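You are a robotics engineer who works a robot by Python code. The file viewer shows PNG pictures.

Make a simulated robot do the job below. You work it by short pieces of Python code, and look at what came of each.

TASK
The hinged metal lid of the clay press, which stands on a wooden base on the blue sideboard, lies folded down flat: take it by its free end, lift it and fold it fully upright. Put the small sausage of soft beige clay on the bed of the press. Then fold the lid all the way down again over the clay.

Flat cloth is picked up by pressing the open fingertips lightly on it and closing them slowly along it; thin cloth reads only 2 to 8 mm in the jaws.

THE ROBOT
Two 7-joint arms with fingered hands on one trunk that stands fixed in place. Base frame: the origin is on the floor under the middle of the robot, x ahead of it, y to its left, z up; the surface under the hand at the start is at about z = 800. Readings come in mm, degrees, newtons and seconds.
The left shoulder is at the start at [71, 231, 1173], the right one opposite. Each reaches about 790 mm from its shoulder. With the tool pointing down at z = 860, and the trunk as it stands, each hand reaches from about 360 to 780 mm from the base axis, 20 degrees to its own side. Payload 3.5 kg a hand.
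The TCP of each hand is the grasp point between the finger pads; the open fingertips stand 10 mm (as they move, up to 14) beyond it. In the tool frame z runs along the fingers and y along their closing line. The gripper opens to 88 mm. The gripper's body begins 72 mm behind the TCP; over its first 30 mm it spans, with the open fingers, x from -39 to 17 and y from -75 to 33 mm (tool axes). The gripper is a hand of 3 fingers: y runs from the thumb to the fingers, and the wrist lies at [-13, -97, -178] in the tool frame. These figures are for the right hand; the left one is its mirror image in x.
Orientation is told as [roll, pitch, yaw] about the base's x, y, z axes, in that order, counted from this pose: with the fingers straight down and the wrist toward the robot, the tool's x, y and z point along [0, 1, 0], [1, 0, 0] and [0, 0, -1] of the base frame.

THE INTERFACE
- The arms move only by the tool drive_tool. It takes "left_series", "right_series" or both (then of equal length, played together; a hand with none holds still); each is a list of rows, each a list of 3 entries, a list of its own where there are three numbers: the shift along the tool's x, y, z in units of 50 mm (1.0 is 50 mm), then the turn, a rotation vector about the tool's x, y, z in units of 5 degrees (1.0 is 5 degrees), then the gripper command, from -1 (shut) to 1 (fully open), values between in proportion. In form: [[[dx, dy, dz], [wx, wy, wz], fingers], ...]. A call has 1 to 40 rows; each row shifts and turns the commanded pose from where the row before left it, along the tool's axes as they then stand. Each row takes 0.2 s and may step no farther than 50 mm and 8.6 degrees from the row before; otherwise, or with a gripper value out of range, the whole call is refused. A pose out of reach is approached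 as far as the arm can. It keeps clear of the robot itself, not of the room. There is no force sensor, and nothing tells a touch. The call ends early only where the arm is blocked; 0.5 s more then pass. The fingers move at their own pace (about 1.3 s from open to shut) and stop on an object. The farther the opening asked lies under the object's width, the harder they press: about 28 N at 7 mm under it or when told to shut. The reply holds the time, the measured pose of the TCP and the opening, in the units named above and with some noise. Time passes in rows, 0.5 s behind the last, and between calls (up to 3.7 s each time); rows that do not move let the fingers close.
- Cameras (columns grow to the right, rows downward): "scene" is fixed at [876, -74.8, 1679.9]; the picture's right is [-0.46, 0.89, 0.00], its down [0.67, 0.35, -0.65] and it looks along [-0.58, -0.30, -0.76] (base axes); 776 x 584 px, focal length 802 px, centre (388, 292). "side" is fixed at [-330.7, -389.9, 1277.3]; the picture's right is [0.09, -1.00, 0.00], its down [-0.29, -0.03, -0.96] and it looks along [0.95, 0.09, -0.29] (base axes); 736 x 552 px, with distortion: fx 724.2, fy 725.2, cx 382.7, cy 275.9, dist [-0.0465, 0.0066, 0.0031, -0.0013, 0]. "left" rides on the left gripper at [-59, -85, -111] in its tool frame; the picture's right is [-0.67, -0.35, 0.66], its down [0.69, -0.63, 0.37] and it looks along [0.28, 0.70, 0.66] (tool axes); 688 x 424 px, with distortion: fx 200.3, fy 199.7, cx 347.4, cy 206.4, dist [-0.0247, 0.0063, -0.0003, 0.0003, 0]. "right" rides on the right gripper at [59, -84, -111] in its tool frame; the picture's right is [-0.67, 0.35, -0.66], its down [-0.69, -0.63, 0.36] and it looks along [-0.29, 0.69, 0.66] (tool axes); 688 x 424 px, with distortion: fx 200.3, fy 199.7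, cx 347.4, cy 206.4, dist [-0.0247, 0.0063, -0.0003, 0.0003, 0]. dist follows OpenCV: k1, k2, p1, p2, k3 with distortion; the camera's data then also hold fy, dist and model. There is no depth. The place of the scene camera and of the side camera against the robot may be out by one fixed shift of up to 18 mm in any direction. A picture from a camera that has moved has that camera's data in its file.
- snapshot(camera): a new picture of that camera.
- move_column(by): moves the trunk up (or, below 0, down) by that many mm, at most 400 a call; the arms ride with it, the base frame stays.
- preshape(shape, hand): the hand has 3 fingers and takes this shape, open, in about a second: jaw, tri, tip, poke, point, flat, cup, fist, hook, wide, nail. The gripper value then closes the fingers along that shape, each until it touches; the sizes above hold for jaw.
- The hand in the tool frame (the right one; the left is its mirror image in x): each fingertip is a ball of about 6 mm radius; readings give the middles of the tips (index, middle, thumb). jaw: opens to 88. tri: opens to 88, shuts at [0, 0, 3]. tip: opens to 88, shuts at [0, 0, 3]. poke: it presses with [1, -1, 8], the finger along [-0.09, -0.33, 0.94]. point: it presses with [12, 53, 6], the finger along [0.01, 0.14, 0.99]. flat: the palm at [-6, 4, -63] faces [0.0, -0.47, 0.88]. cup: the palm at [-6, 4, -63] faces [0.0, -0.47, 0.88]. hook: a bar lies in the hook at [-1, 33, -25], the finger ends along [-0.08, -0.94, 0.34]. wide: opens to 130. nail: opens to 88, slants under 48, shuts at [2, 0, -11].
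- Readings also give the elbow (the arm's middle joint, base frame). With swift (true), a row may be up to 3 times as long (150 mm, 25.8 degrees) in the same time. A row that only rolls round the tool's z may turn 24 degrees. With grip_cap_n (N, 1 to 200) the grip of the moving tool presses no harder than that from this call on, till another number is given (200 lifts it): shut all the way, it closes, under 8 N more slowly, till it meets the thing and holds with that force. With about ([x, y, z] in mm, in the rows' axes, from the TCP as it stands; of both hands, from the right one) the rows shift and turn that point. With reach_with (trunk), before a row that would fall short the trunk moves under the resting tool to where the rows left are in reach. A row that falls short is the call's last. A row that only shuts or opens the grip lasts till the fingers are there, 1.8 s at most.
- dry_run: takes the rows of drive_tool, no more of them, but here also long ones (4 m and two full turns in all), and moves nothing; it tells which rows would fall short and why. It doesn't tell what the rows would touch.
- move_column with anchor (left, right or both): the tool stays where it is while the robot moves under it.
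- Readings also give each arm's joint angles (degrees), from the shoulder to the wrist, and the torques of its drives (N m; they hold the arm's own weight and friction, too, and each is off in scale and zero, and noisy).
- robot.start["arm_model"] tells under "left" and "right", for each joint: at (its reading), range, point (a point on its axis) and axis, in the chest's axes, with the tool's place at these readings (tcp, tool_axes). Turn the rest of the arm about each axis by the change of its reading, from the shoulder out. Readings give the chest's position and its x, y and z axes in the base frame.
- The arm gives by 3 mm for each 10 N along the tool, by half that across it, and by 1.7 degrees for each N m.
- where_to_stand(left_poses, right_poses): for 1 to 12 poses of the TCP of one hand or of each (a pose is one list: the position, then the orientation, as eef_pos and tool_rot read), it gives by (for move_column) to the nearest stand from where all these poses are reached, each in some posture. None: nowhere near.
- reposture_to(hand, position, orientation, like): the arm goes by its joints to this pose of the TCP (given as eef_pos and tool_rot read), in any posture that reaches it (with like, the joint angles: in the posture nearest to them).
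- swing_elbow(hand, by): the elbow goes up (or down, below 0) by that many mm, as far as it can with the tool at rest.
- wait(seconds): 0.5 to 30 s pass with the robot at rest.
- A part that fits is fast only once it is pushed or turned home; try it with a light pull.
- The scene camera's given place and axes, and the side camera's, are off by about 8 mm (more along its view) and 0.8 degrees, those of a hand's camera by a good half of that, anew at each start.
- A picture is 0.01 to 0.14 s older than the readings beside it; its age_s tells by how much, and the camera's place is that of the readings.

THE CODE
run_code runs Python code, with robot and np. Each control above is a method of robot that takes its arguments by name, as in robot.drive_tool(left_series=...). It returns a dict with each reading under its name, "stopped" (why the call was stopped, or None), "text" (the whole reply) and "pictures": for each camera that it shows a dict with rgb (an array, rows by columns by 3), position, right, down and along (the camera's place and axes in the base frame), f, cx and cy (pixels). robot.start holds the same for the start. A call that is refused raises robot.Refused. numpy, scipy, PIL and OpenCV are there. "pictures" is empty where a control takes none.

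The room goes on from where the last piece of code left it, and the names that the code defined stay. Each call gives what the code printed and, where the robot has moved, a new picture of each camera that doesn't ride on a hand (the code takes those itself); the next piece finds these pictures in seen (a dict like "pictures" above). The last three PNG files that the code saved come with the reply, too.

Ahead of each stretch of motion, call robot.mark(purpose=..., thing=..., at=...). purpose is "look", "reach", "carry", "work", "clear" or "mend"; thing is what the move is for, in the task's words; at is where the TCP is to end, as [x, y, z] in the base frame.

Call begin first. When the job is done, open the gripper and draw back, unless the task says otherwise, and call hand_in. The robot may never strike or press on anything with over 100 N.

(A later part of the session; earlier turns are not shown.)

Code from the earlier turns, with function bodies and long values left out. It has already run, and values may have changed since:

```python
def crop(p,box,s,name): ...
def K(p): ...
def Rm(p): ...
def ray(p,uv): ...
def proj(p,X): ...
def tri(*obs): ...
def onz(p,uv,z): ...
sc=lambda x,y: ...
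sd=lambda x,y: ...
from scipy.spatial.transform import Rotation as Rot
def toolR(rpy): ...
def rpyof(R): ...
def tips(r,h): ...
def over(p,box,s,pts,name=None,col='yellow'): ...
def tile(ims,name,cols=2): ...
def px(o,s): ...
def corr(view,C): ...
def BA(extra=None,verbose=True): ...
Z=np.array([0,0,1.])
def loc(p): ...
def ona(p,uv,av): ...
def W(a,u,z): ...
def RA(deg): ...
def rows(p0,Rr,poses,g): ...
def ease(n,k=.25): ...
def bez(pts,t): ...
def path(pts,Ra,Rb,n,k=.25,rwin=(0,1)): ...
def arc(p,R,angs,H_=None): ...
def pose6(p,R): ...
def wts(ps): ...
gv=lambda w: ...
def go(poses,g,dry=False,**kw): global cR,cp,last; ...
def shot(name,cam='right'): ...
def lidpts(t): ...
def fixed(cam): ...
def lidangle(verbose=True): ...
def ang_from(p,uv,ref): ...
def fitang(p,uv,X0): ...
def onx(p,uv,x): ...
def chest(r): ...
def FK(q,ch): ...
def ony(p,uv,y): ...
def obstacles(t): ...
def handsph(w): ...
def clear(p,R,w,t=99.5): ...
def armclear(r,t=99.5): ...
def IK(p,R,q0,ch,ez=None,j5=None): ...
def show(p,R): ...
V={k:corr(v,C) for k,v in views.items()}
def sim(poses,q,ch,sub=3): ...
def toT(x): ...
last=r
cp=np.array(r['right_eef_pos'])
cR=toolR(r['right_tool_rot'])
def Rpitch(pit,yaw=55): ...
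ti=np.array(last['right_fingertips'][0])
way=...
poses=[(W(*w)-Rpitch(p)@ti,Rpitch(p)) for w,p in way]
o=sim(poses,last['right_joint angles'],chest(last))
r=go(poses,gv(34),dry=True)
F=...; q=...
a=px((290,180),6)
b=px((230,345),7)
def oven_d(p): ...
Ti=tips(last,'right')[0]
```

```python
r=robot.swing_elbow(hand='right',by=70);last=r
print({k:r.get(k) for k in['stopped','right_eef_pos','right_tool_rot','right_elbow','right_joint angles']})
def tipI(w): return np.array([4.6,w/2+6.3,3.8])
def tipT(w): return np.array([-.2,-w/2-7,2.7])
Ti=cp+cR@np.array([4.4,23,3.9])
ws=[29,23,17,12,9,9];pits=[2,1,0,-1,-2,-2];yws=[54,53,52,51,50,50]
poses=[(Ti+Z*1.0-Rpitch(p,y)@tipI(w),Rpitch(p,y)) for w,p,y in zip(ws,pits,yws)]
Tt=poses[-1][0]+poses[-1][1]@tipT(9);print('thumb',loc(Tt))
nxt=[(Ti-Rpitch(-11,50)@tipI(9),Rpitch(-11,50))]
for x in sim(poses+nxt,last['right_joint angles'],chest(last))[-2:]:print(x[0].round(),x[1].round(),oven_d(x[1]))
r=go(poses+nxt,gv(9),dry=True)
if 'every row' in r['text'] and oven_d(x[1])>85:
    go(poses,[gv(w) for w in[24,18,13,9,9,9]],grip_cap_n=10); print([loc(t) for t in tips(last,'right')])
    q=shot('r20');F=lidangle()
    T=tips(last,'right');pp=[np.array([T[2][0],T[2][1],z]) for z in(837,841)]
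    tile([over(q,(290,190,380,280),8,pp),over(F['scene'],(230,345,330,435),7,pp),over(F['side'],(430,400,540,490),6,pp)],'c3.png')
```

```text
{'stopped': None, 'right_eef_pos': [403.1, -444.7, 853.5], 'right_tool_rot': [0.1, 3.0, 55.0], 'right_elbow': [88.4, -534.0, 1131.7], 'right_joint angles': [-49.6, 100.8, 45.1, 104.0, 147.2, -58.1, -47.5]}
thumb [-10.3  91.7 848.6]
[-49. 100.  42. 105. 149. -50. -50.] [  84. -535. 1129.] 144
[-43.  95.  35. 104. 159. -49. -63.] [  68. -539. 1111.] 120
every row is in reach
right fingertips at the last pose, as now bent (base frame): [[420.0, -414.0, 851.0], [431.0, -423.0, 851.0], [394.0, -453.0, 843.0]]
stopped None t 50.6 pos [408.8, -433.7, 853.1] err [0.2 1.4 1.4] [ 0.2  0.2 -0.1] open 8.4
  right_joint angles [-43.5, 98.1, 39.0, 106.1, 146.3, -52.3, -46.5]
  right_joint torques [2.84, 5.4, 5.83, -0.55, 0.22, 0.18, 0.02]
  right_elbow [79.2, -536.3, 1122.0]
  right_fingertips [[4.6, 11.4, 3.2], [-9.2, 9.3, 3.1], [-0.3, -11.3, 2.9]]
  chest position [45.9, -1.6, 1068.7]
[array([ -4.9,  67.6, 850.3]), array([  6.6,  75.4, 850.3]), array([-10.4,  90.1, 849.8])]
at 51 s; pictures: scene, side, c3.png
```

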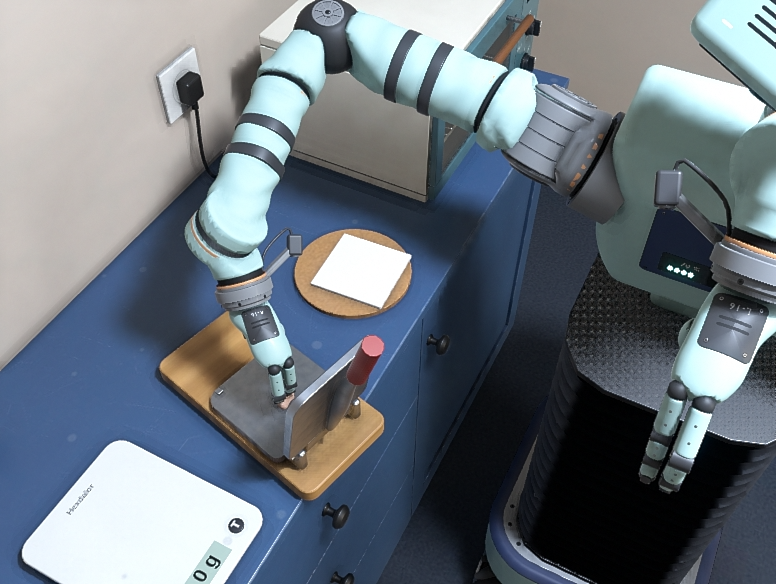

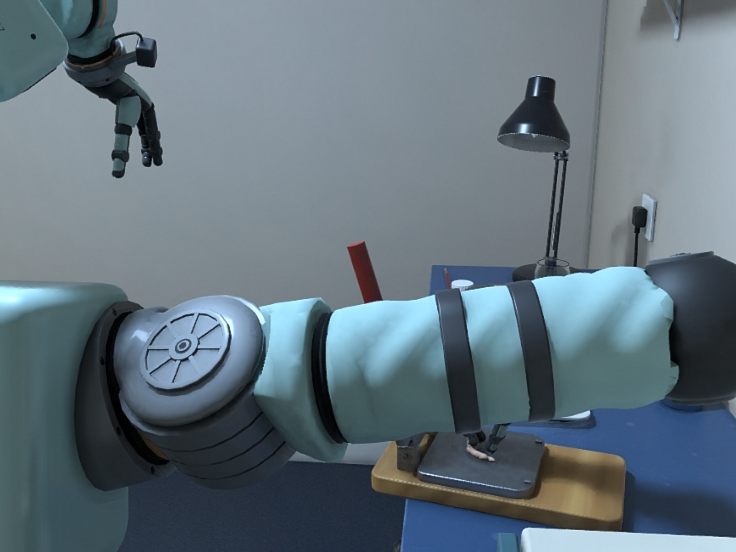

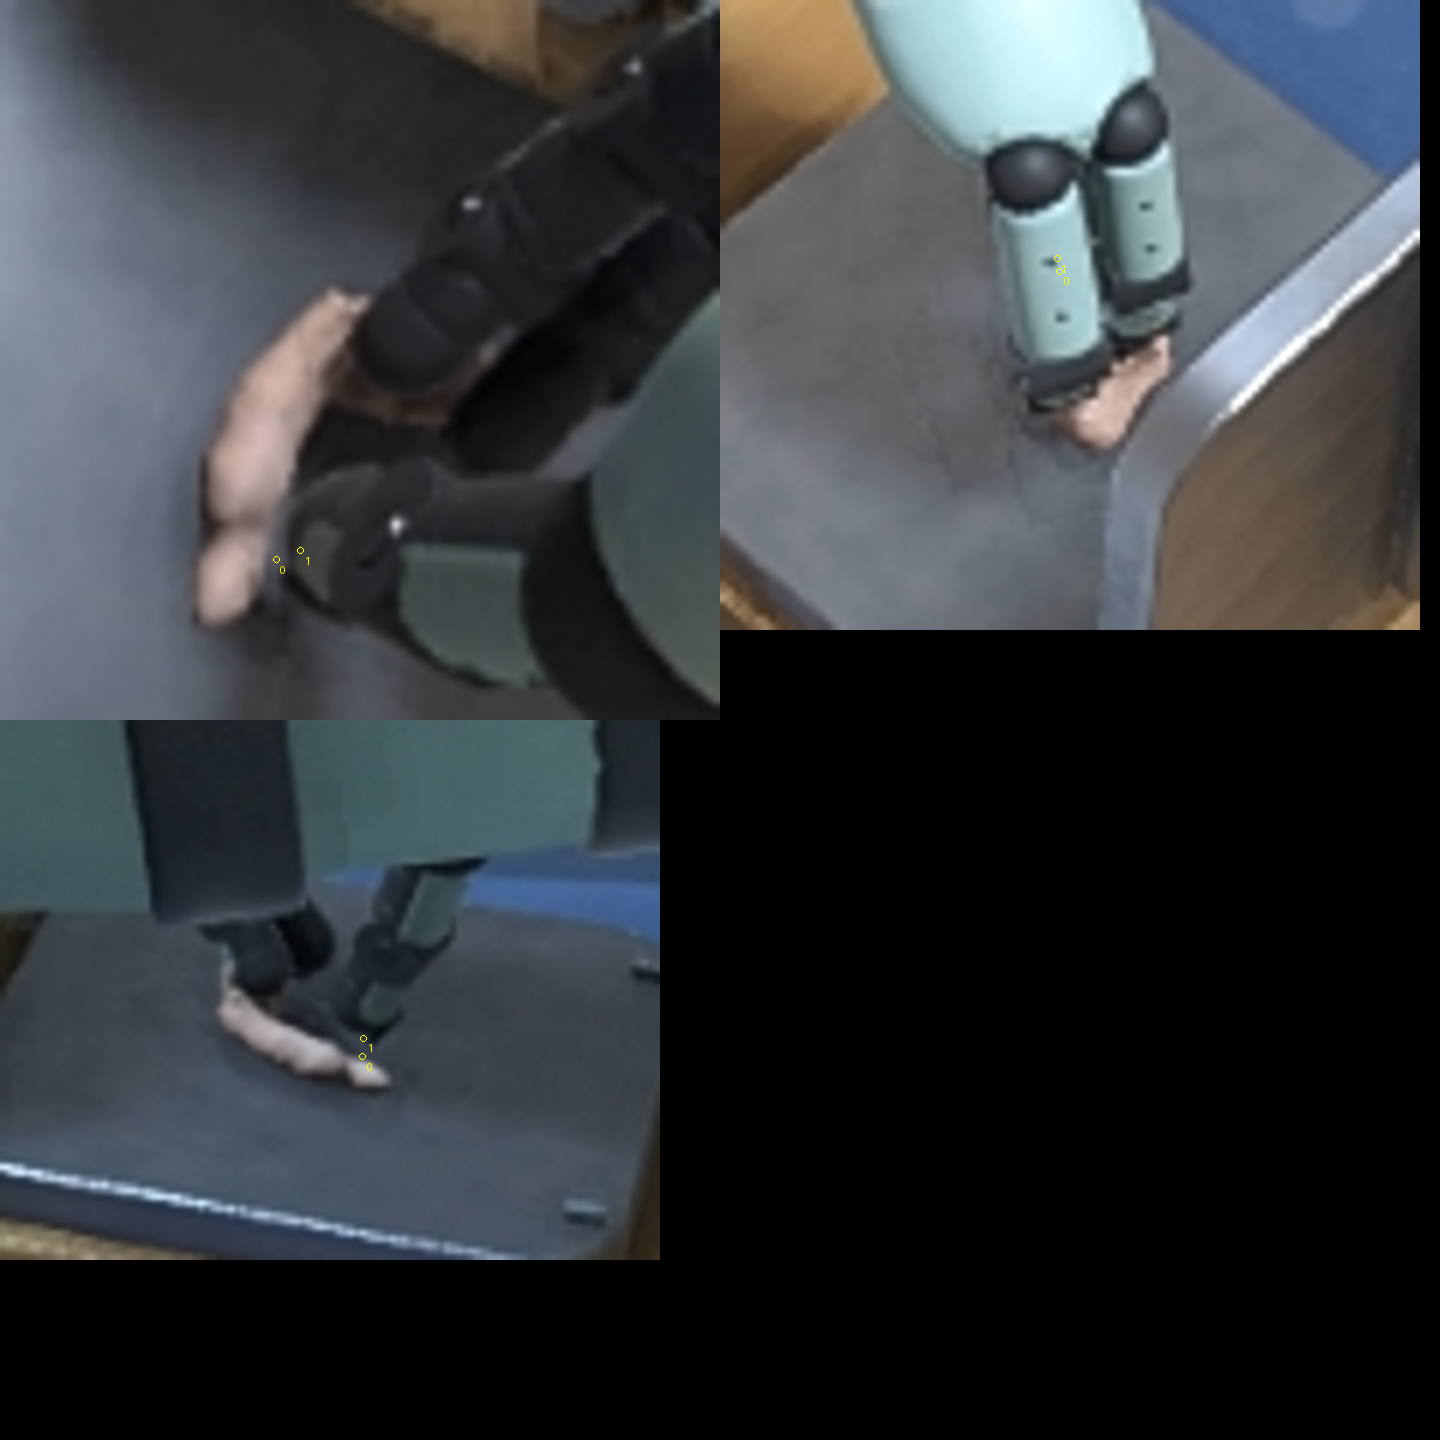

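```python
a=px((290,190),8);c=px((430,400),6)
for n,o1,o2 in[('spike',(360,300),(231,975-720)),('neck',(325,330),(238,1010-720)),('m1',(275,400),(275,1040-720)),('m2',(245,470),(315,1057-720)),('thin',(228,575),(367,1075-720))]:
    x=tri((q,a(*o1)),(F['side'],c(*o2)));print(n,x[1],loc(x[0]),toT(x[0]))
T=tips(last,'right')
print('index',loc(tri((q,a(405,338)),(F['side'],c(262,968-720)))[0]),'thumb',loc(tri((q,a(345,530)),(F['side'],c(362,1008-720)))[0]))
tile([over(q,(310,210,370,280),11,T),over(F['side'],(455,425,515,475),12,T)],'c1.png')
```

```text
spike [1.4, 1.4] [ -9.1  64.3 847.9] [ 9.7 12.5  5.7]
neck [0.8, 0.8] [ -8.2  65.4 840.4] [ 8.4 11.6 13.2]
m1 [0.6, 0.6] [-12.2  73.7 837.9] [ 8.4  2.3 15.3]
m2 [0.3, 0.3] [-15.2  82.  837.8] [ 7.5 -6.5 15.1]
thin [0.2, 0.2] [-15.   92.1 835.9] [  3.  -15.6  16.7]
index [ -4.6  68.5 848.8] thumb [ -9.8  89.3 847.2]
at 51 s; pictures: c1.png
```

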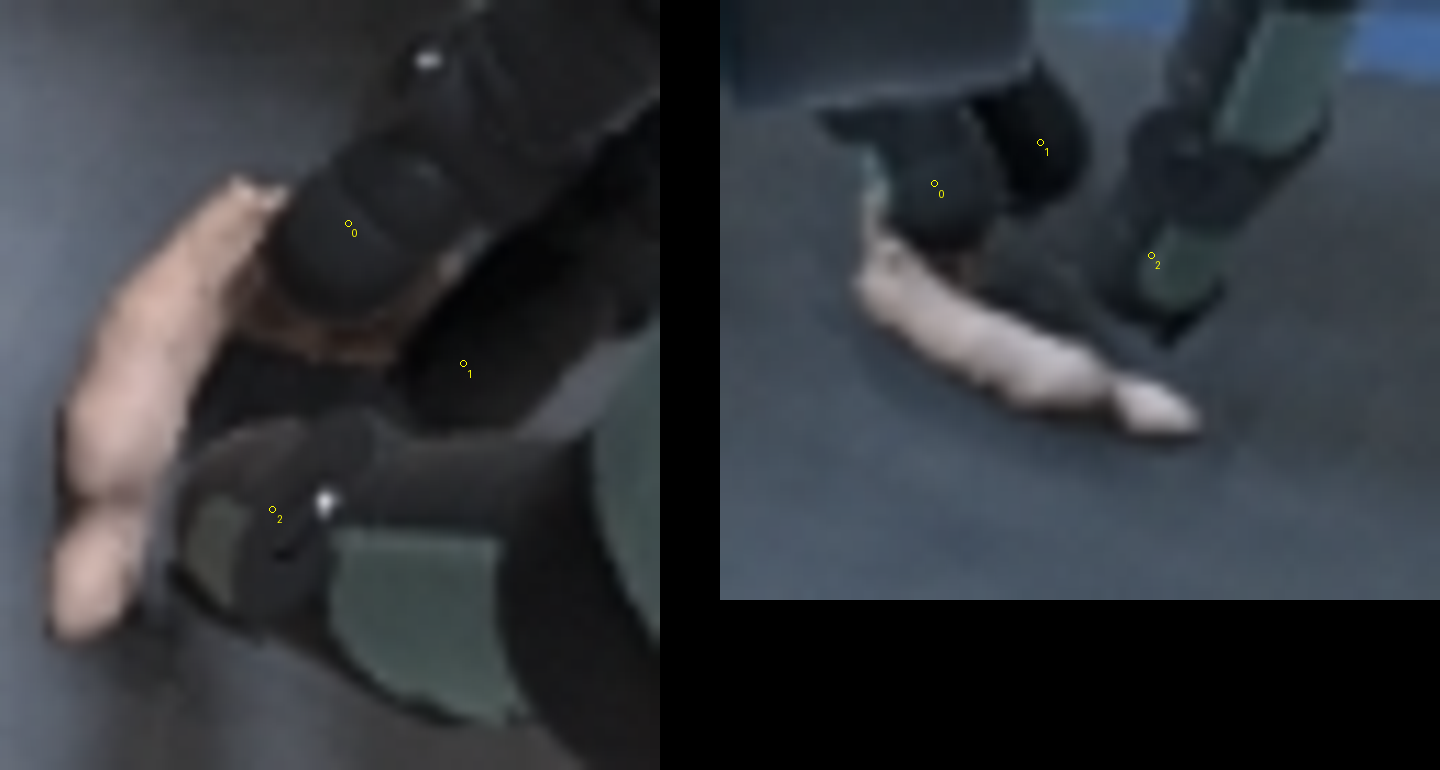

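```python
print('thumb bottom',ona(F['side'],(455+450/12-.5,425+342/12-.5),-10))
cp=cp+np.array([.2,1.0,1.3])
Tt0=loc(cp+cR@np.array([-.3,-11.3,2.9]));print(Tt0)
way=[((-1,-1,2),47,-2,8.4),((-2.5,-2.5,3.5),43,-2,5),((-4.2,-4,3.8),38.5,-3,5),((-5.2,-5,3),35,-5,5),((-5.4,-5.3,1),33.5,-7,5),((-5.4,-5.3,-.8),33,-9,5)]
poses=[(W(*(Tt0+d))-Rpitch(p,y)@tipT(w),Rpitch(p,y)) for d,y,p,w in way]
print([loc(p+R@tipI(w[3])) for (p,R),w in zip(poses,way)])
x=sim(poses,last['right_joint angles'],chest(last))[-1];print(x[0].round(),x[1].round(),oven_d(x[1]),clear(*poses[-1],10))
r=go(poses,gv(5),dry=True)
if 'every row' in r['text'] and oven_d(x[1])>90:
    go(poses,gv(5)); T=tips(last,'right');print([loc(t) for t in T])
    q=shot('r21');F=lidangle()
    tile([over(q,(305,205,375,280),10,T),over(F['side'],(455,425,515,475),12,T)],'c2.png')
```

```text
thumb bottom [-10.   92.3 840.6]
[-10.2  90.5 849.7]
[array([ -5. ,  68.1, 851.4]), array([ -6.9,  70. , 852.7]), array([ -7.2,  69. , 853.4]), array([ -7.1,  68.5, 853.2]), array([ -6.9,  68.4, 851.8]), array([ -6.8,  68.5, 850.7])]
[-49.  90.  43. 115. 130. -35. -33.] [  38. -537. 1106.] 100 (48, 3)
every row is in reach
right fingertips at the last pose, as now bent (base frame): [[413.0, -422.0, 852.0], [419.0, -434.0, 852.0], [397.0, -438.0, 848.0]]
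stopped None t 52.0 pos [405.2, -433.0, 853.3] err [-0.2 -1.7  0.2] [-0.2 -0.  -0. ] open 3.9
  right_joint angles [-46.1, 88.3, 41.8, 115.4, 127.1, -37.4, -29.3]
  right_joint torques [1.55, 4.69, 5.62, 0.06, 0.26, 0.32, 0.0]
  right_elbow [32.9, -539.7, 1101.0]
  right_fingertips [[4.1, 8.0, 2.9], [-8.9, 9.2, 3.0], [0.6, -9.0, 3.2]]
  chest position [44.5, -1.9, 1069.5]
[array([ -6.8,  71.2, 851.7]), array([  3.6,  79.1, 851.8]), array([-15.5,  85.9, 848.7])]
at 52 s; pictures: scene, side, c2.png
```

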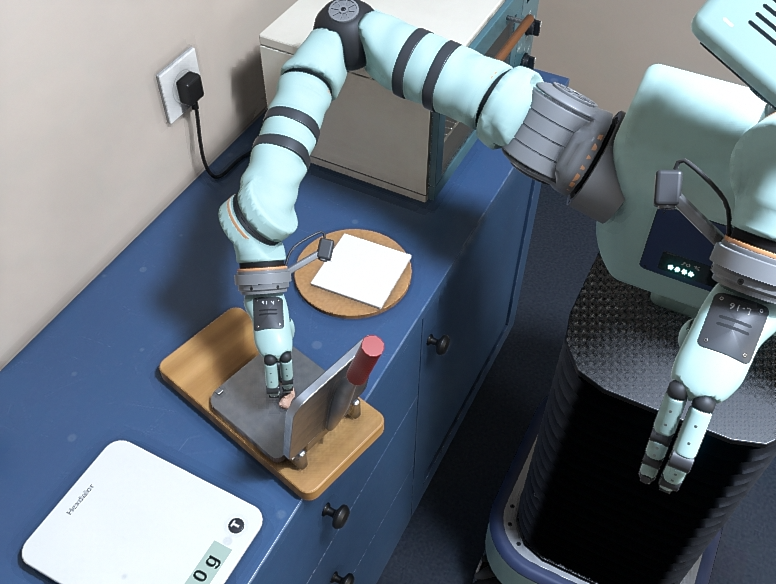

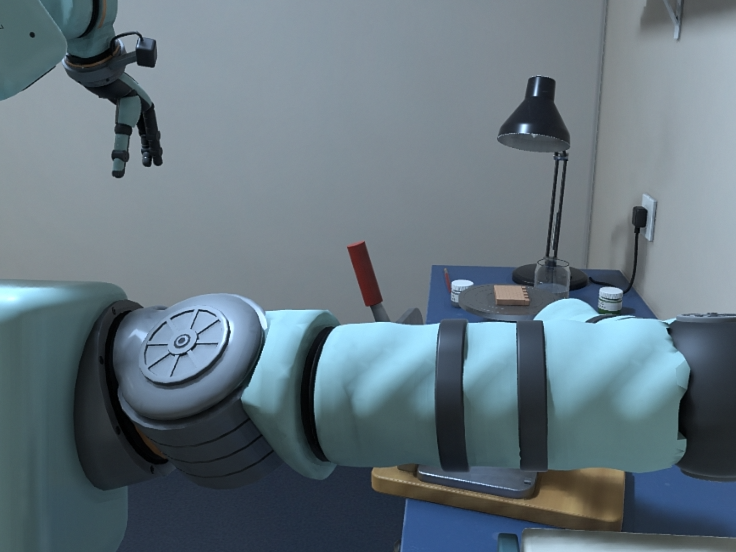

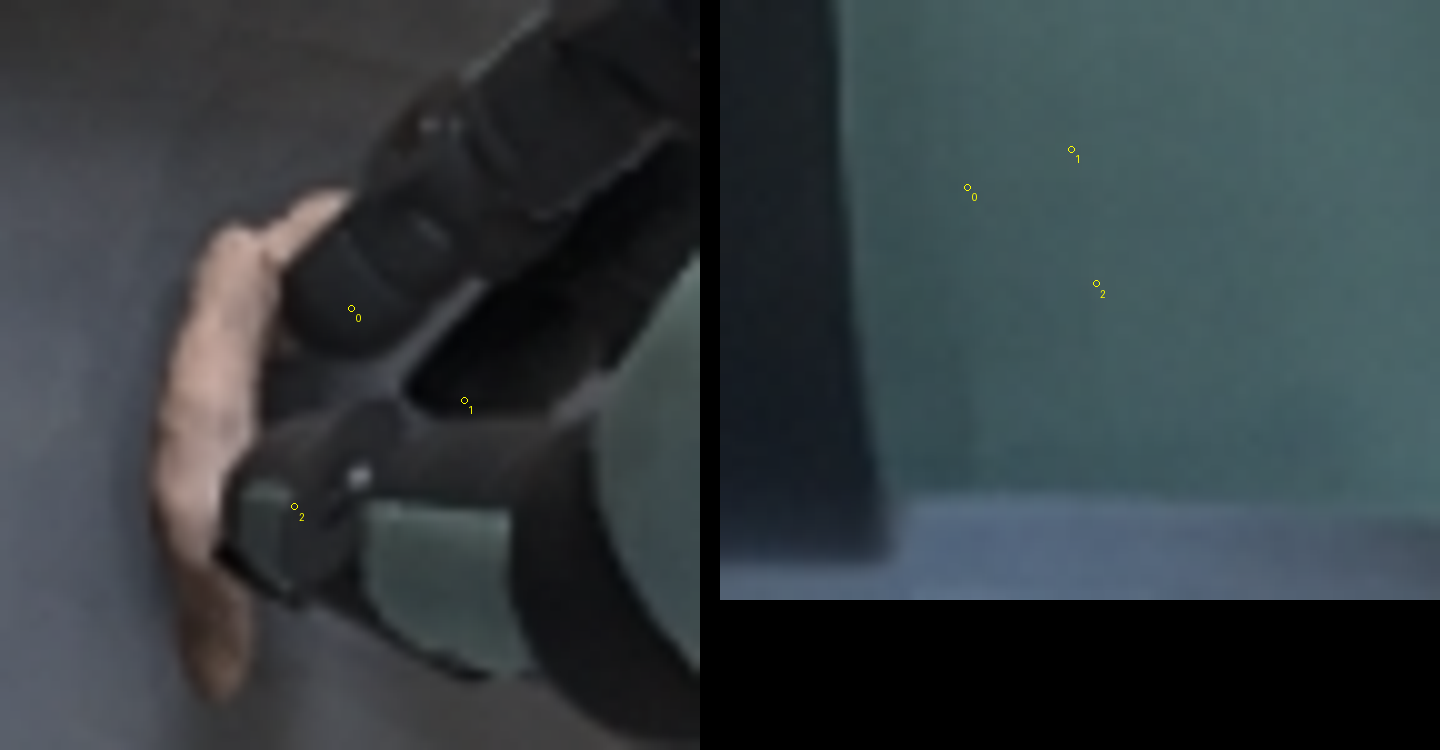

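```python
a=px((305,205),10)
for n,uv in[('neck',(235,260)),('m1',(212,370)),('m2',(205,480)),('thin',(215,640))]:
    print(n,[loc(onz(q,a(*uv),z)) for z in(835.5,837.5,840)])
tile([over(F['scene'],(255,370,305,420),14,T),over(q,(305,205,375,280),9,[W(T_[0],T_[1],z) for T_ in [loc(T[2])] for z in(832,836.5,840)])],'c3.png')
```

```text
neck [array([ -1.5,  60.2, 835.5]), array([ -3.6,  61.1, 837.5]), array([ -6.2,  62.3, 840. ])]
m1 [array([ -7.4,  70.3, 835.5]), array([ -9.4,  71.1, 837.5]), array([-11.8,  72. , 840. ])]
m2 [array([-11.1,  79.7, 835.5]), array([-13. ,  80.2, 837.5]), array([-15.4,  81. , 840. ])]
thin [array([-13.9,  92.3, 835.5]), array([-15.8,  92.7, 837.5]), array([-18.2,  93.1, 840. ])]
at 52 s; pictures: c3.png
```

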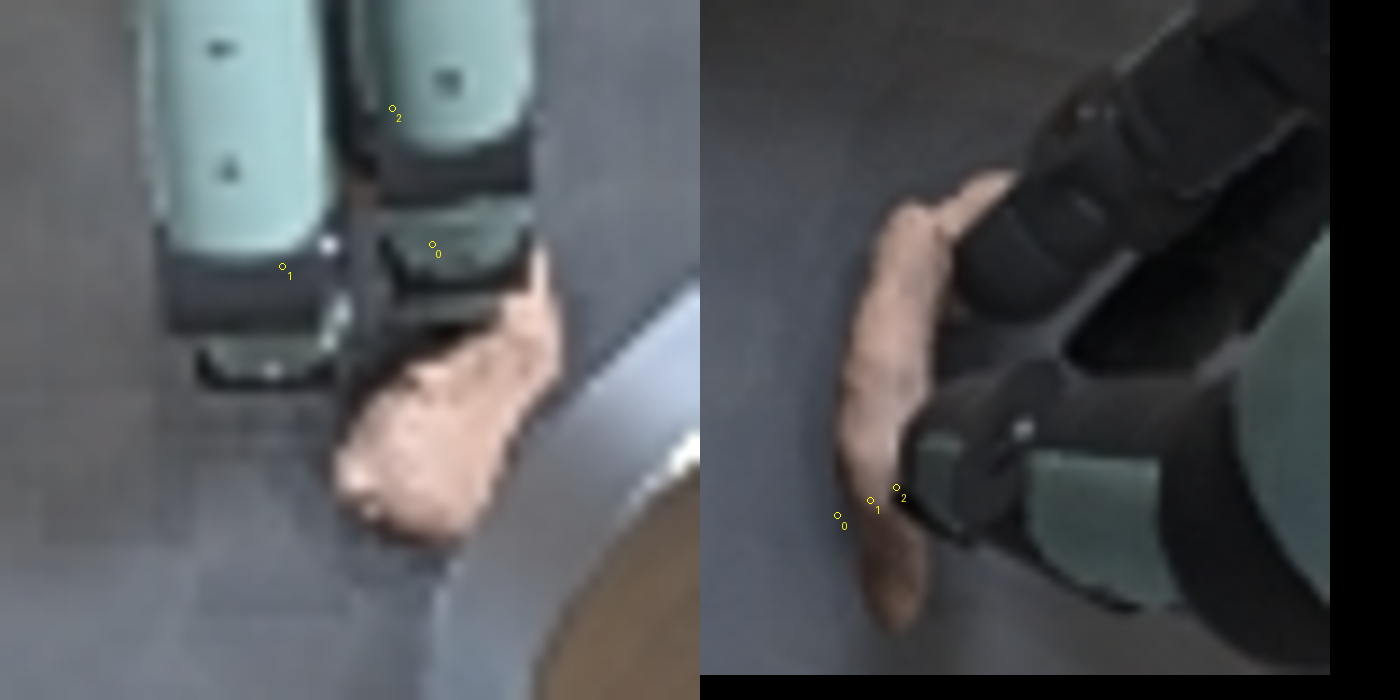

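```python
p0=cp.copy()
poses=[(p0+Z*dz,Rpitch(p,33)) for dz,p in((3,-9),(9,-8.5),(17,-7),(25,-5),(30,-4))]
robot.mark(purpose='clear',thing='small sausage of soft beige clay',at=poses[-1][0].round().tolist())
go(poses,[gv(5),gv(5),gv(10),gv(18),gv(26)])
q=shot('r22');F=lidangle()
tile([over(q,(260,180,390,300),5,[]),over(F['scene'],(230,345,330,435),7,[]),over(F['side'],(430,400,540,490),6,[])],'c1.png')
```

```text
stopped None t 53.5 pos [406.5, -431.3, 882.5] err [ 1.1  0.  -0.6] [ 0.   0.1 -0.1] open 23.6
  right_joint angles [-48.0, 89.9, 50.7, 115.6, 125.6, -48.0, -17.1]
  right_joint torques [2.12, 4.27, 6.3, -0.79, 0.23, 0.26, 0.0]
  right_elbow [36.5, -535.7, 1107.2]
  right_fingertips [[5.3, 17.9, 3.6], [-8.6, 19.0, 3.1], [0.1, -18.9, 2.5]]
  chest position [46.4, -1.4, 1069.0]
at 55 s; pictures: scene, side, c1.png
```

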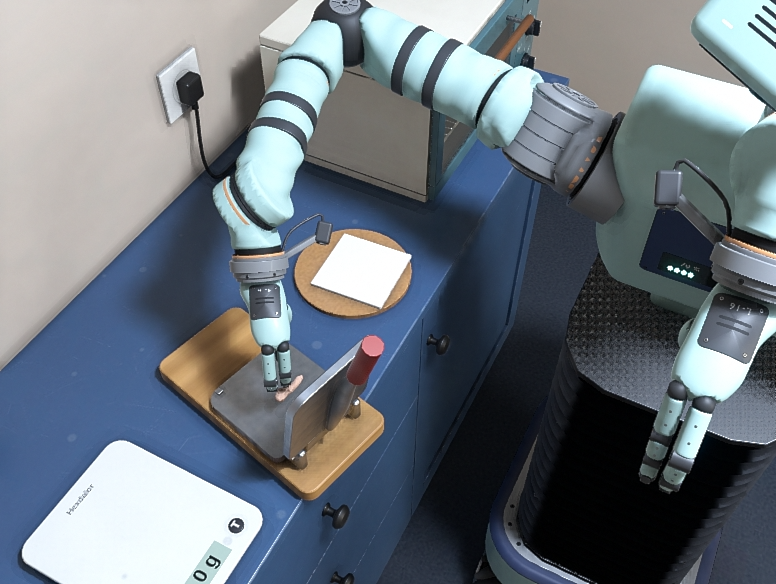

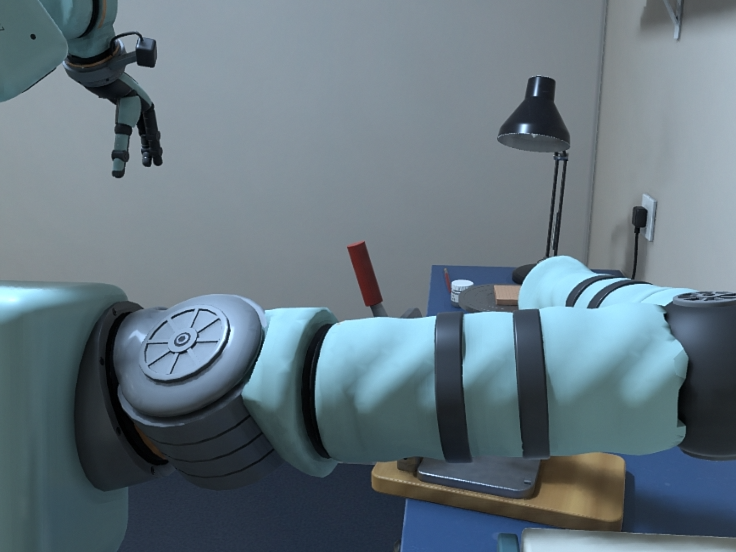

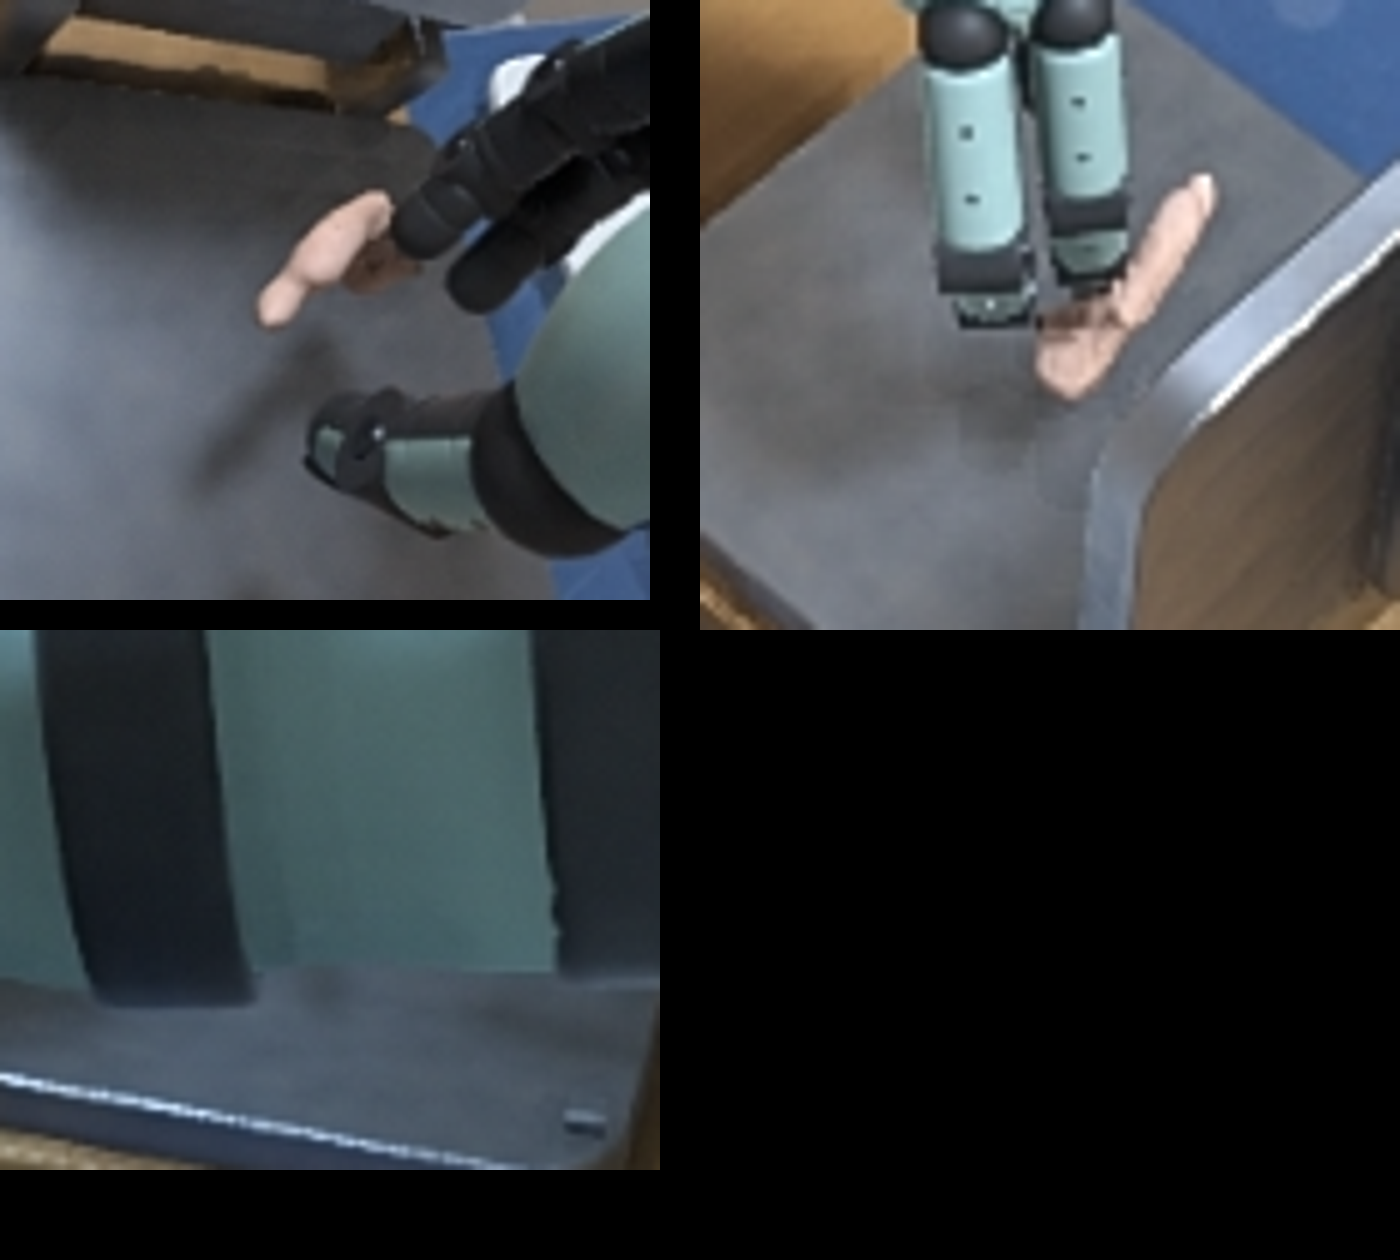

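```python
q=shot('r23');F=lidangle();T=tips(last,'right')
tile([over(q,(300,205,365,260),11,T),over(F['scene'],(262,362,312,412),13,T)],'c2.png')
a=px((260,180),5);b=px((230,345),7)
for n,o1,o2 in[('thin',(275,310),(1205-700,188)),('m2',(322,255),(1180-700,222)),('neck',(375,205),(1127-700,305)),('thick',(382,262),(1070-700,360))]:
    x=tri((q,a(*o1)),(F['scene'],b(*o2)));print(n,x[1],loc(x[0]),toT(x[0]))
print([loc(t) for t in T])
```

```text
thin [5.3, 5.3] [-26.4  68.7 868.4] [19.5 -6.1 13.8]
m2 [3.4, 3.4] [-17.4  62.6 872.8] [17.1  4.8 10.1]
neck [0.8, 0.8] [ -1.   55.  872.2] [10.2 21.4 11.8]
thick [1.3, 1.3] [  8.7  61.  860.4] [-1.1 22.8 23.7]
[array([-2.000e-01,  6.130e+01,  8.801e+02]), array([ 10.7,  69.9, 880.7]), array([-21.3,  91.8, 878.7])]
at 56 s; pictures: c2.png
```

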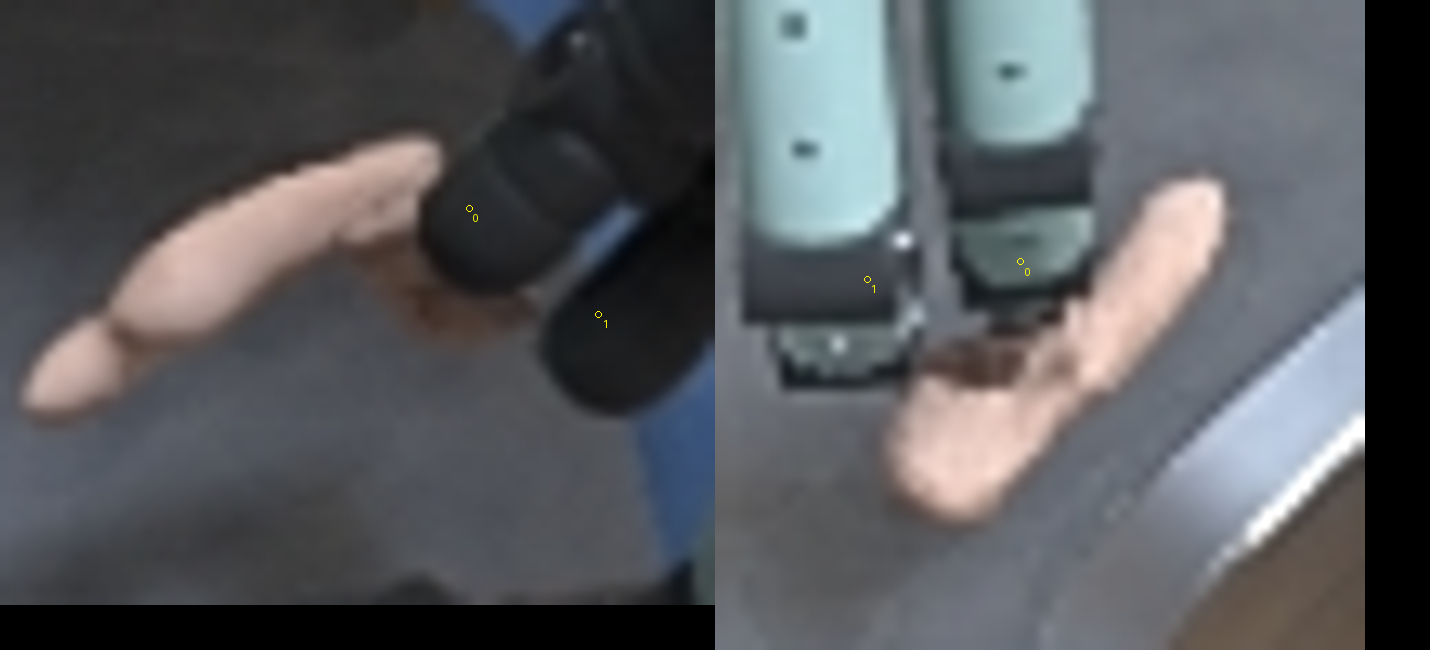

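```python
a=px((300,205),11);b=px((262,362),13)
for n,o1,o2 in[('thin',(55,385),(1205-715,200)),('m2',(175,285),(1175-715,258)),('neck',(415,160),(1095-715,370)),('spike',(420,195),(1075-715,305)),('thick',(450,275),(960-715,445))]:
    x=tri((q,a(*o1)),(F['scene'],b(*o2)));print(n,x[1],loc(x[0]),toT(x[0]))
```

```text
thin [1.2, 1.2] [-25.1  66.9 858. ] [19.7 -4.6 24.3]
m2 [0.9, 0.9] [-16.5  61.1 863.3] [17.3  5.9 19.7]
neck [1.6, 1.6] [  1.3  53.2 872.9] [ 9.6 24.3 11.3]
spike [1.1, 1.1] [ -1.5  57.7 875.7] [ 8.7 19.4  8.2]
thick [0.9, 0.9] [ 11.5  60.3 864.4] [-2.7 25.5 19.9]
at 56 s; pictures: none, as the robot has not moved
```

```python
ti=np.array(last['right_fingertips'][0])
way=[(2,66,878.5),(6,77,873),(9,86,866),(10,89,860),(9.5,88,856),(7,83.5,853),(4,78,851),(1.5,73.5,850),(1,72.5,849.7)]
poses=[(W(*w)-cR@ti,cR) for w in way]
o=sim(poses,last['right_joint angles'],chest(last));print([(x[1].round(),oven_d(x[1])) for x in o[3::2]],o[-1][0].round(),clear(*poses[-1],24))
r=go(poses,gv(26),dry=True)
if 'every row' in r['text'] and min(oven_d(x[1]) for x in o)>90:
    robot.mark(purpose='mend',thing='small sausage of soft beige clay',at=poses[-1][0].round().tolist())
    go(poses,gv(26)); T=tips(last,'right');print([loc(t) for t in T])
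    q=shot('r24');F=lidangle()
    tile([over(q,(300,200,375,280),9,T),over(F['scene'],(250,360,310,420),11,T)],'c3.png')
```

```text
[(array([  46., -538., 1103.]), 101), (array([  47., -538., 1103.]), 101), (array([  46., -538., 1105.]), 102)] [-46.  91.  42. 113. 127. -42. -25.] (52, 3)
every row is in reach
right fingertips at the last pose, as now bent (base frame): [[419.0, -429.0, 850.0], [426.0, -441.0, 850.0], [390.0, -454.0, 848.0]]
stopped None t 58.2 pos [406.0, -442.7, 851.4] err [ 1.1 -0.2 -0.6] [-0.1  0.1 -0.1] open 24.3
  right_joint angles [-45.1, 90.4, 42.5, 113.1, 126.0, -43.5, -23.9]
  right_joint torques [1.69, 4.86, 6.01, -0.37, 0.26, 0.24, -0.02]
  right_elbow [43.7, -538.2, 1101.0]
  right_fingertips [[5.3, 17.9, 3.6], [-8.6, 19.0, 3.1], [-0.3, -19.4, 2.8]]
  chest position [46.5, -1.5, 1069.0]
[array([  2.1,  72.4, 849. ]), array([ 13.1,  81.1, 849.6]), array([-19. , 103.6, 847.3])]
at 58 s; pictures: scene, side, c3.png
```

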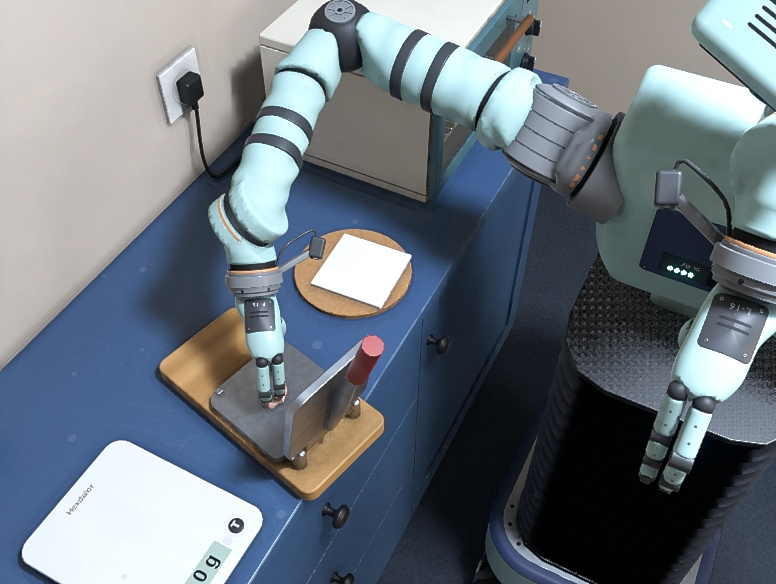

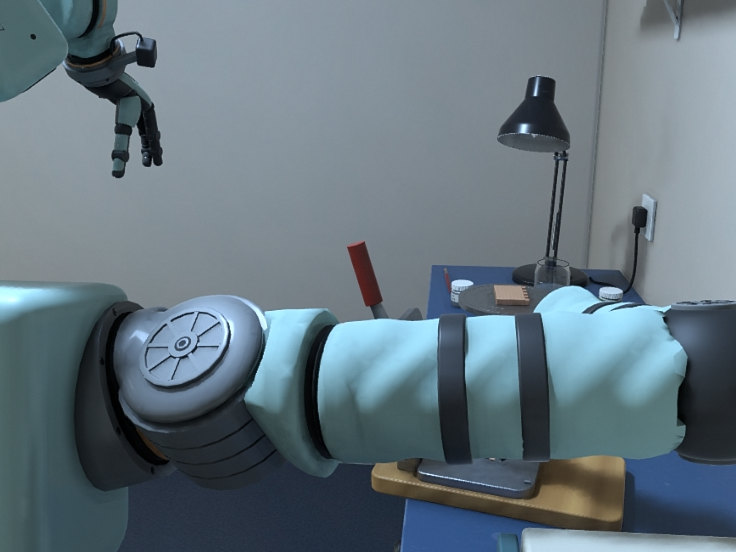

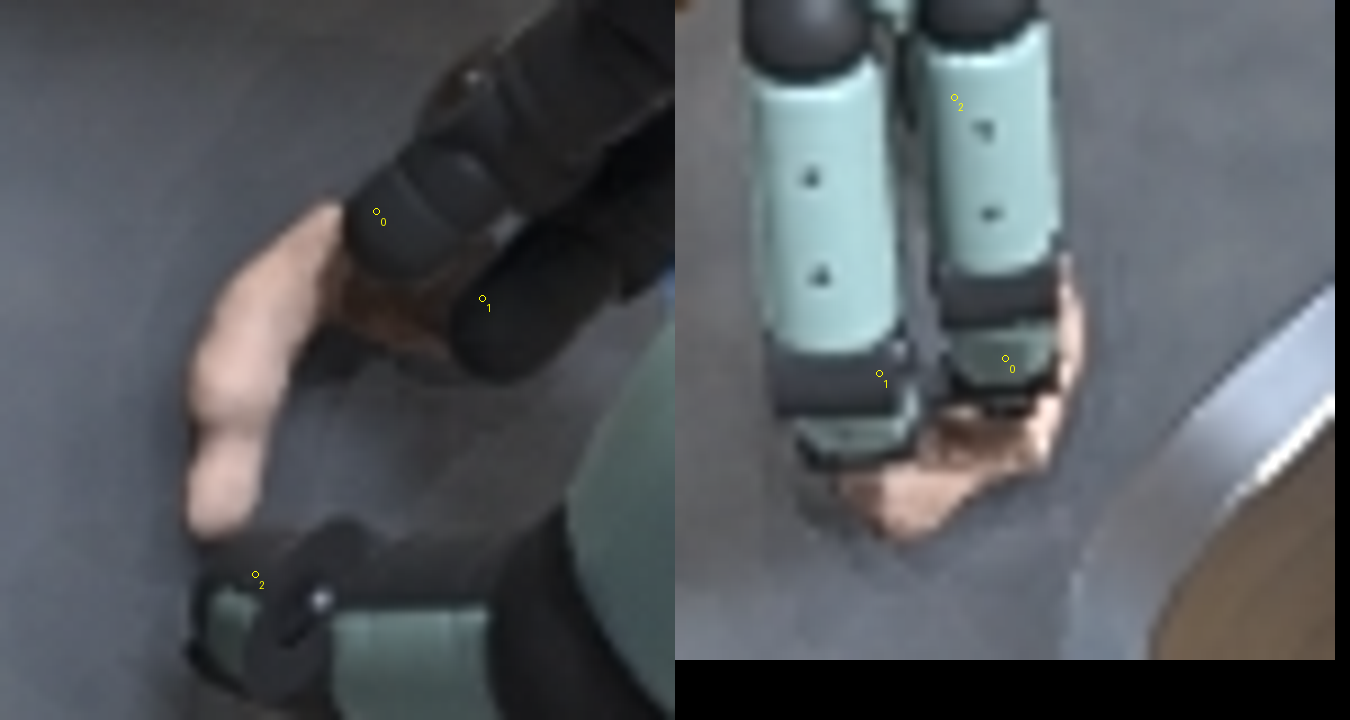

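```python
a=px((300,200),9)
for n,uv in[('neck',(318,235)),('m1',(272,305)),('m2',(238,380)),('waist',(232,432)),('thin',(222,490))]:
    print(n,[loc(onz(q,a(*uv),z)) for z in(835.5,837.3,840)])
for w in(3,5,8):
    print(w,loc(T[0]+cR@(tipT(w)-tipI(w))))
```

```text
neck [array([  7.1,  69.7, 835.5]), array([  5.3,  70.4, 837.3]), array([  2.7,  71.5, 840. ])]
m1 [array([ -0.9,  77.1, 835.5]), array([ -2.5,  77.6, 837.3]), array([ -5. ,  78.6, 840. ])]
m2 [array([ -6.9,  84.3, 835.5]), array([ -8.4,  84.8, 837.3]), array([-10.7,  85.6, 840. ])]
waist [array([ -8.8,  89.2, 835.5]), array([-10.2,  89.6, 837.3]), array([-12.5,  90.2, 840. ])]
thin [array([-11.1,  94.3, 835.5]), array([-12.6,  94.7, 837.3]), array([-14.8,  95.3, 840. ])]
3 [ -5.4  87.7 849. ]
5 [ -6.7  89.2 848.8]
8 [ -8.8  91.4 848.6]
at 58 s; pictures: none, as the robot has not moved
```

```python
cp=cp+np.array([1.0,-.1,-.5])
Ti=cp+cR@np.array([5.3,17.9,3.6]);print(loc(Ti))
way=[((0,0,2.5),32,-3,20),((0,0,4.5),31,-3,13),((0,0,5),29.5,-3,7),((-.5,0,5),28,-4,3),((-1,-.3,4.5),27,-5,3),((-1.2,-.5,2),27,-7,3),((-1.2,-.5,-.3),27,-8,3),((-1.2,-.5,-1.2),27,-8,3)]
poses=[(W(*(loc(Ti)+d))-Rpitch(p,y)@tipI(w),Rpitch(p,y)) for d,y,p,w in way]
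print([loc(p+R@tipT(w[3])).tolist() for (p,R),w in zip(poses,way)])
x=sim(poses,last['right_joint angles'],chest(last))[-1];print(x[0].round(),x[1].round(),oven_d(x[1]),clear(*poses[-1],10))
r=go(poses,gv(3),dry=True)
if 'every row' in r['text'] and oven_d(x[1])>84:
    go(poses,[gv(w) for w in(20,13,7,3,3,3,3,3)]); T=tips(last,'right');print([loc(t) for t in T])
    q=shot('r25');F=lidangle()
    tile([over(q,(300,200,375,280),9,[W(T_[0],T_[1],z) for T_ in [loc(T[2])] for z in(832,836.5,840)]),over(F['scene'],(250,360,310,420),11,T)],'c1.png')
```

```text
[  2.   72.3 849.2]
[[-17.5, 99.7, 851.1], [-13.1, 94.4, 853.4], [-9.3, 89.9, 854.2], [-7.3, 86.9, 854.2], [-8.1, 86.4, 853.4], [-8.3, 86.2, 850.3], [-8.2, 86.2, 847.7], [-8.2, 86.2, 846.8]]
[-46.  90.  41. 116. 118. -34. -18.] [  39. -538. 1102.] 96 (50, 3)
every row is in reach
right fingertips at the last pose, as now bent (base frame): [[426.0, -423.0, 851.0], [433.0, -435.0, 851.0], [394.0, -445.0, 845.0]]
stopped None t 60.1 pos [410.9, -435.2, 850.9] err [-1.   0.1  0.2] [ 0.  -0.1  0.1] open 3.9
  right_joint angles [-46.5, 88.6, 42.3, 116.6, 117.6, -34.9, -17.2]
  right_joint torques [0.91, 4.62, 5.84, 0.03, 0.09, 0.39, 0.04]
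  right_elbow [30.1, -539.5, 1098.9]
  right_fingertips [[5.1, 8.4, 3.3], [-8.9, 6.4, 4.4], [-0.2, -8.2, 1.8]]
  chest position [46.3, -1.6, 1069.0]
[array([-2.000e-01,  7.120e+01,  8.488e+02]), array([  7.8,  82.9, 847.4]), array([ -9.1,  86.2, 848. ])]
at 60 s; pictures: scene, side, c1.png
```

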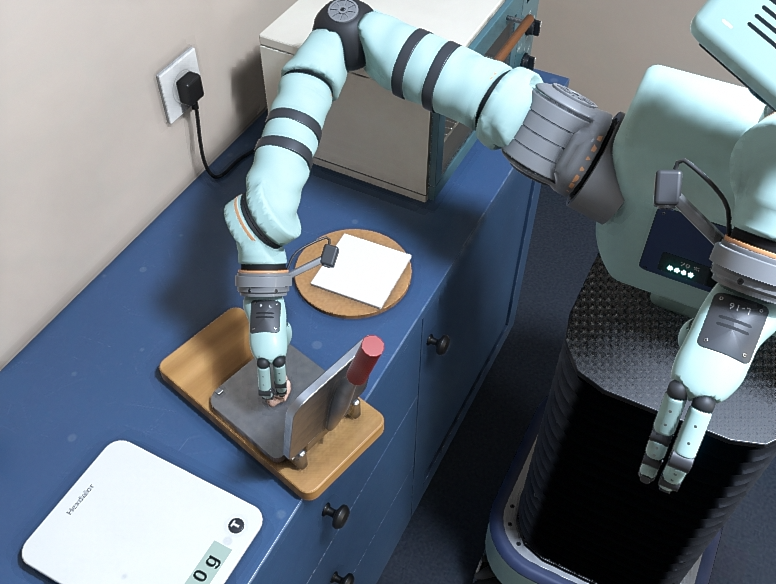

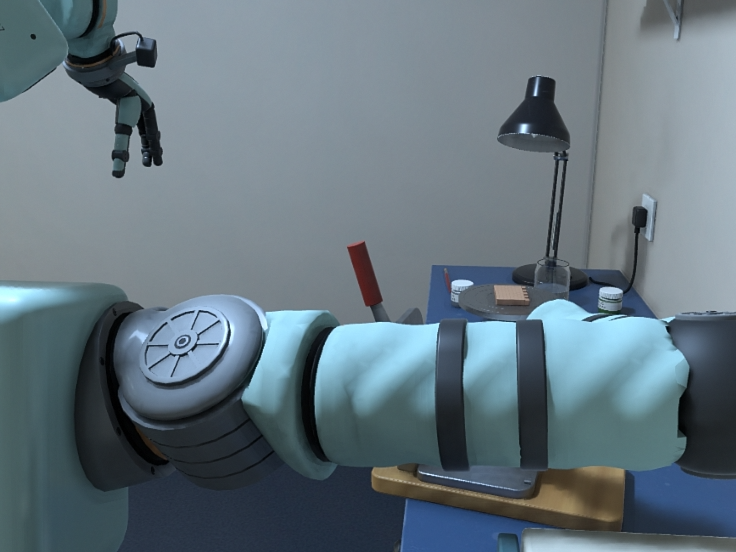

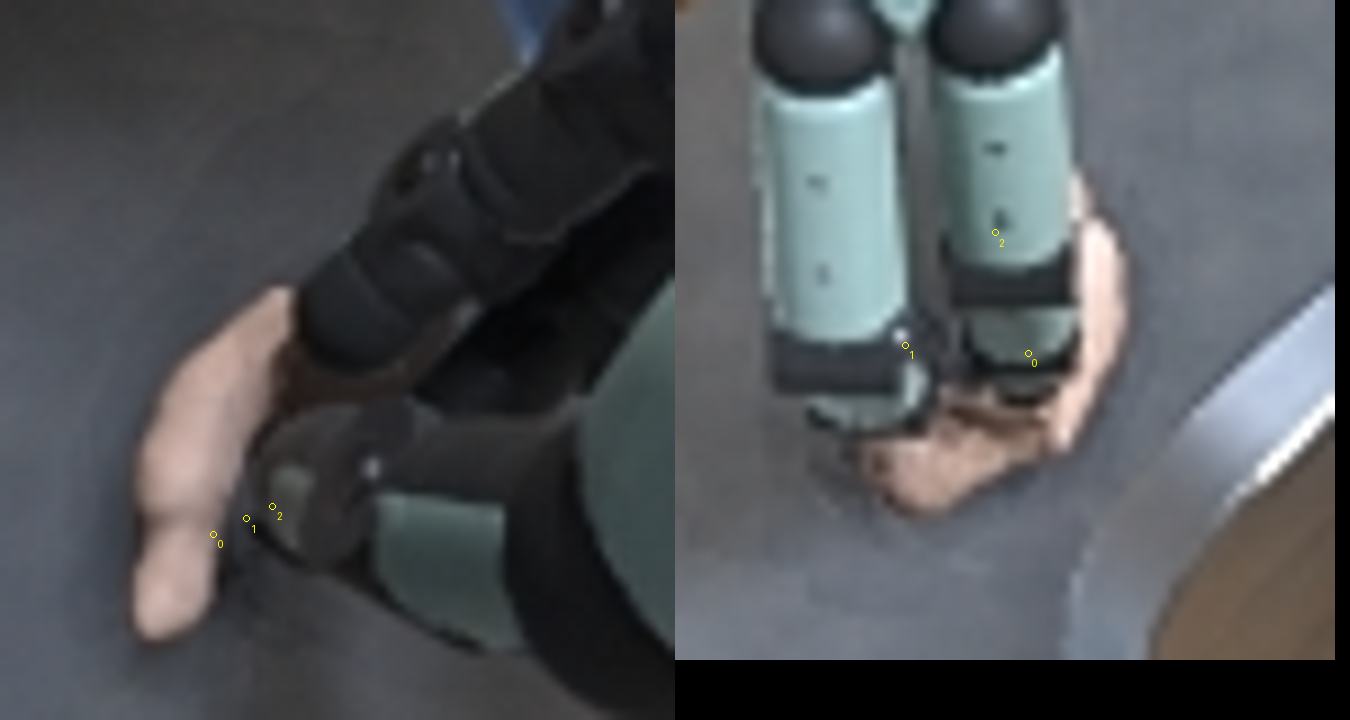

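```python
a=px((300,200),9);b=px((250,360),11)
for n,uv in[('neck',(268,320)),('m1',(220,390)),('m2',(187,462)),('waist',(180,520)),('thin',(175,580))]:
    print(n,[loc(onz(q,a(*uv),z)) for z in(835.5,837.3,840,843)])
print('apex',loc(tri((q,a(282,295)),(F['scene'],b(1062-675,440)))[0]))
cand=[onz(q,a(*uv),z) for z in(836,840,844) for uv in[(187,462),(175,600)]]
tile([over(F['scene'],(262,368,302,412),16,cand),over(q,(305,220,360,280),12,T)],'c2.png')
```

```text
neck [array([  2.1,  68.4, 835.5]), array([3.000e-01, 6.900e+01, 8.373e+02]), array([ -2.5,  69.7, 840. ]), array([ -5.7,  70.6, 843. ])]
m1 [array([ -6.6,  74.3, 835.5]), array([ -8.3,  74.8, 837.3]), array([-10.9,  75.5, 840. ]), array([-13.7,  76.2, 843. ])]
m2 [array([-12.8,  80.2, 835.5]), array([-14.5,  80.5, 837.3]), array([-16.9,  81. , 840. ]), array([-19.7,  81.6, 843. ])]
waist [array([-15.5,  84.9, 835.5]), array([-17.1,  85.1, 837.3]), array([-19.5,  85.5, 840. ]), array([-22.2,  86. , 843. ])]
thin [array([-17.9,  89.6, 835.5]), array([-19.4,  89.7, 837.3]), array([-21.8,  90.1, 840. ]), array([-24.4,  90.4, 843. ])]
apex [  1.5  66.5 838.4]
at 60 s; pictures: c2.png
```

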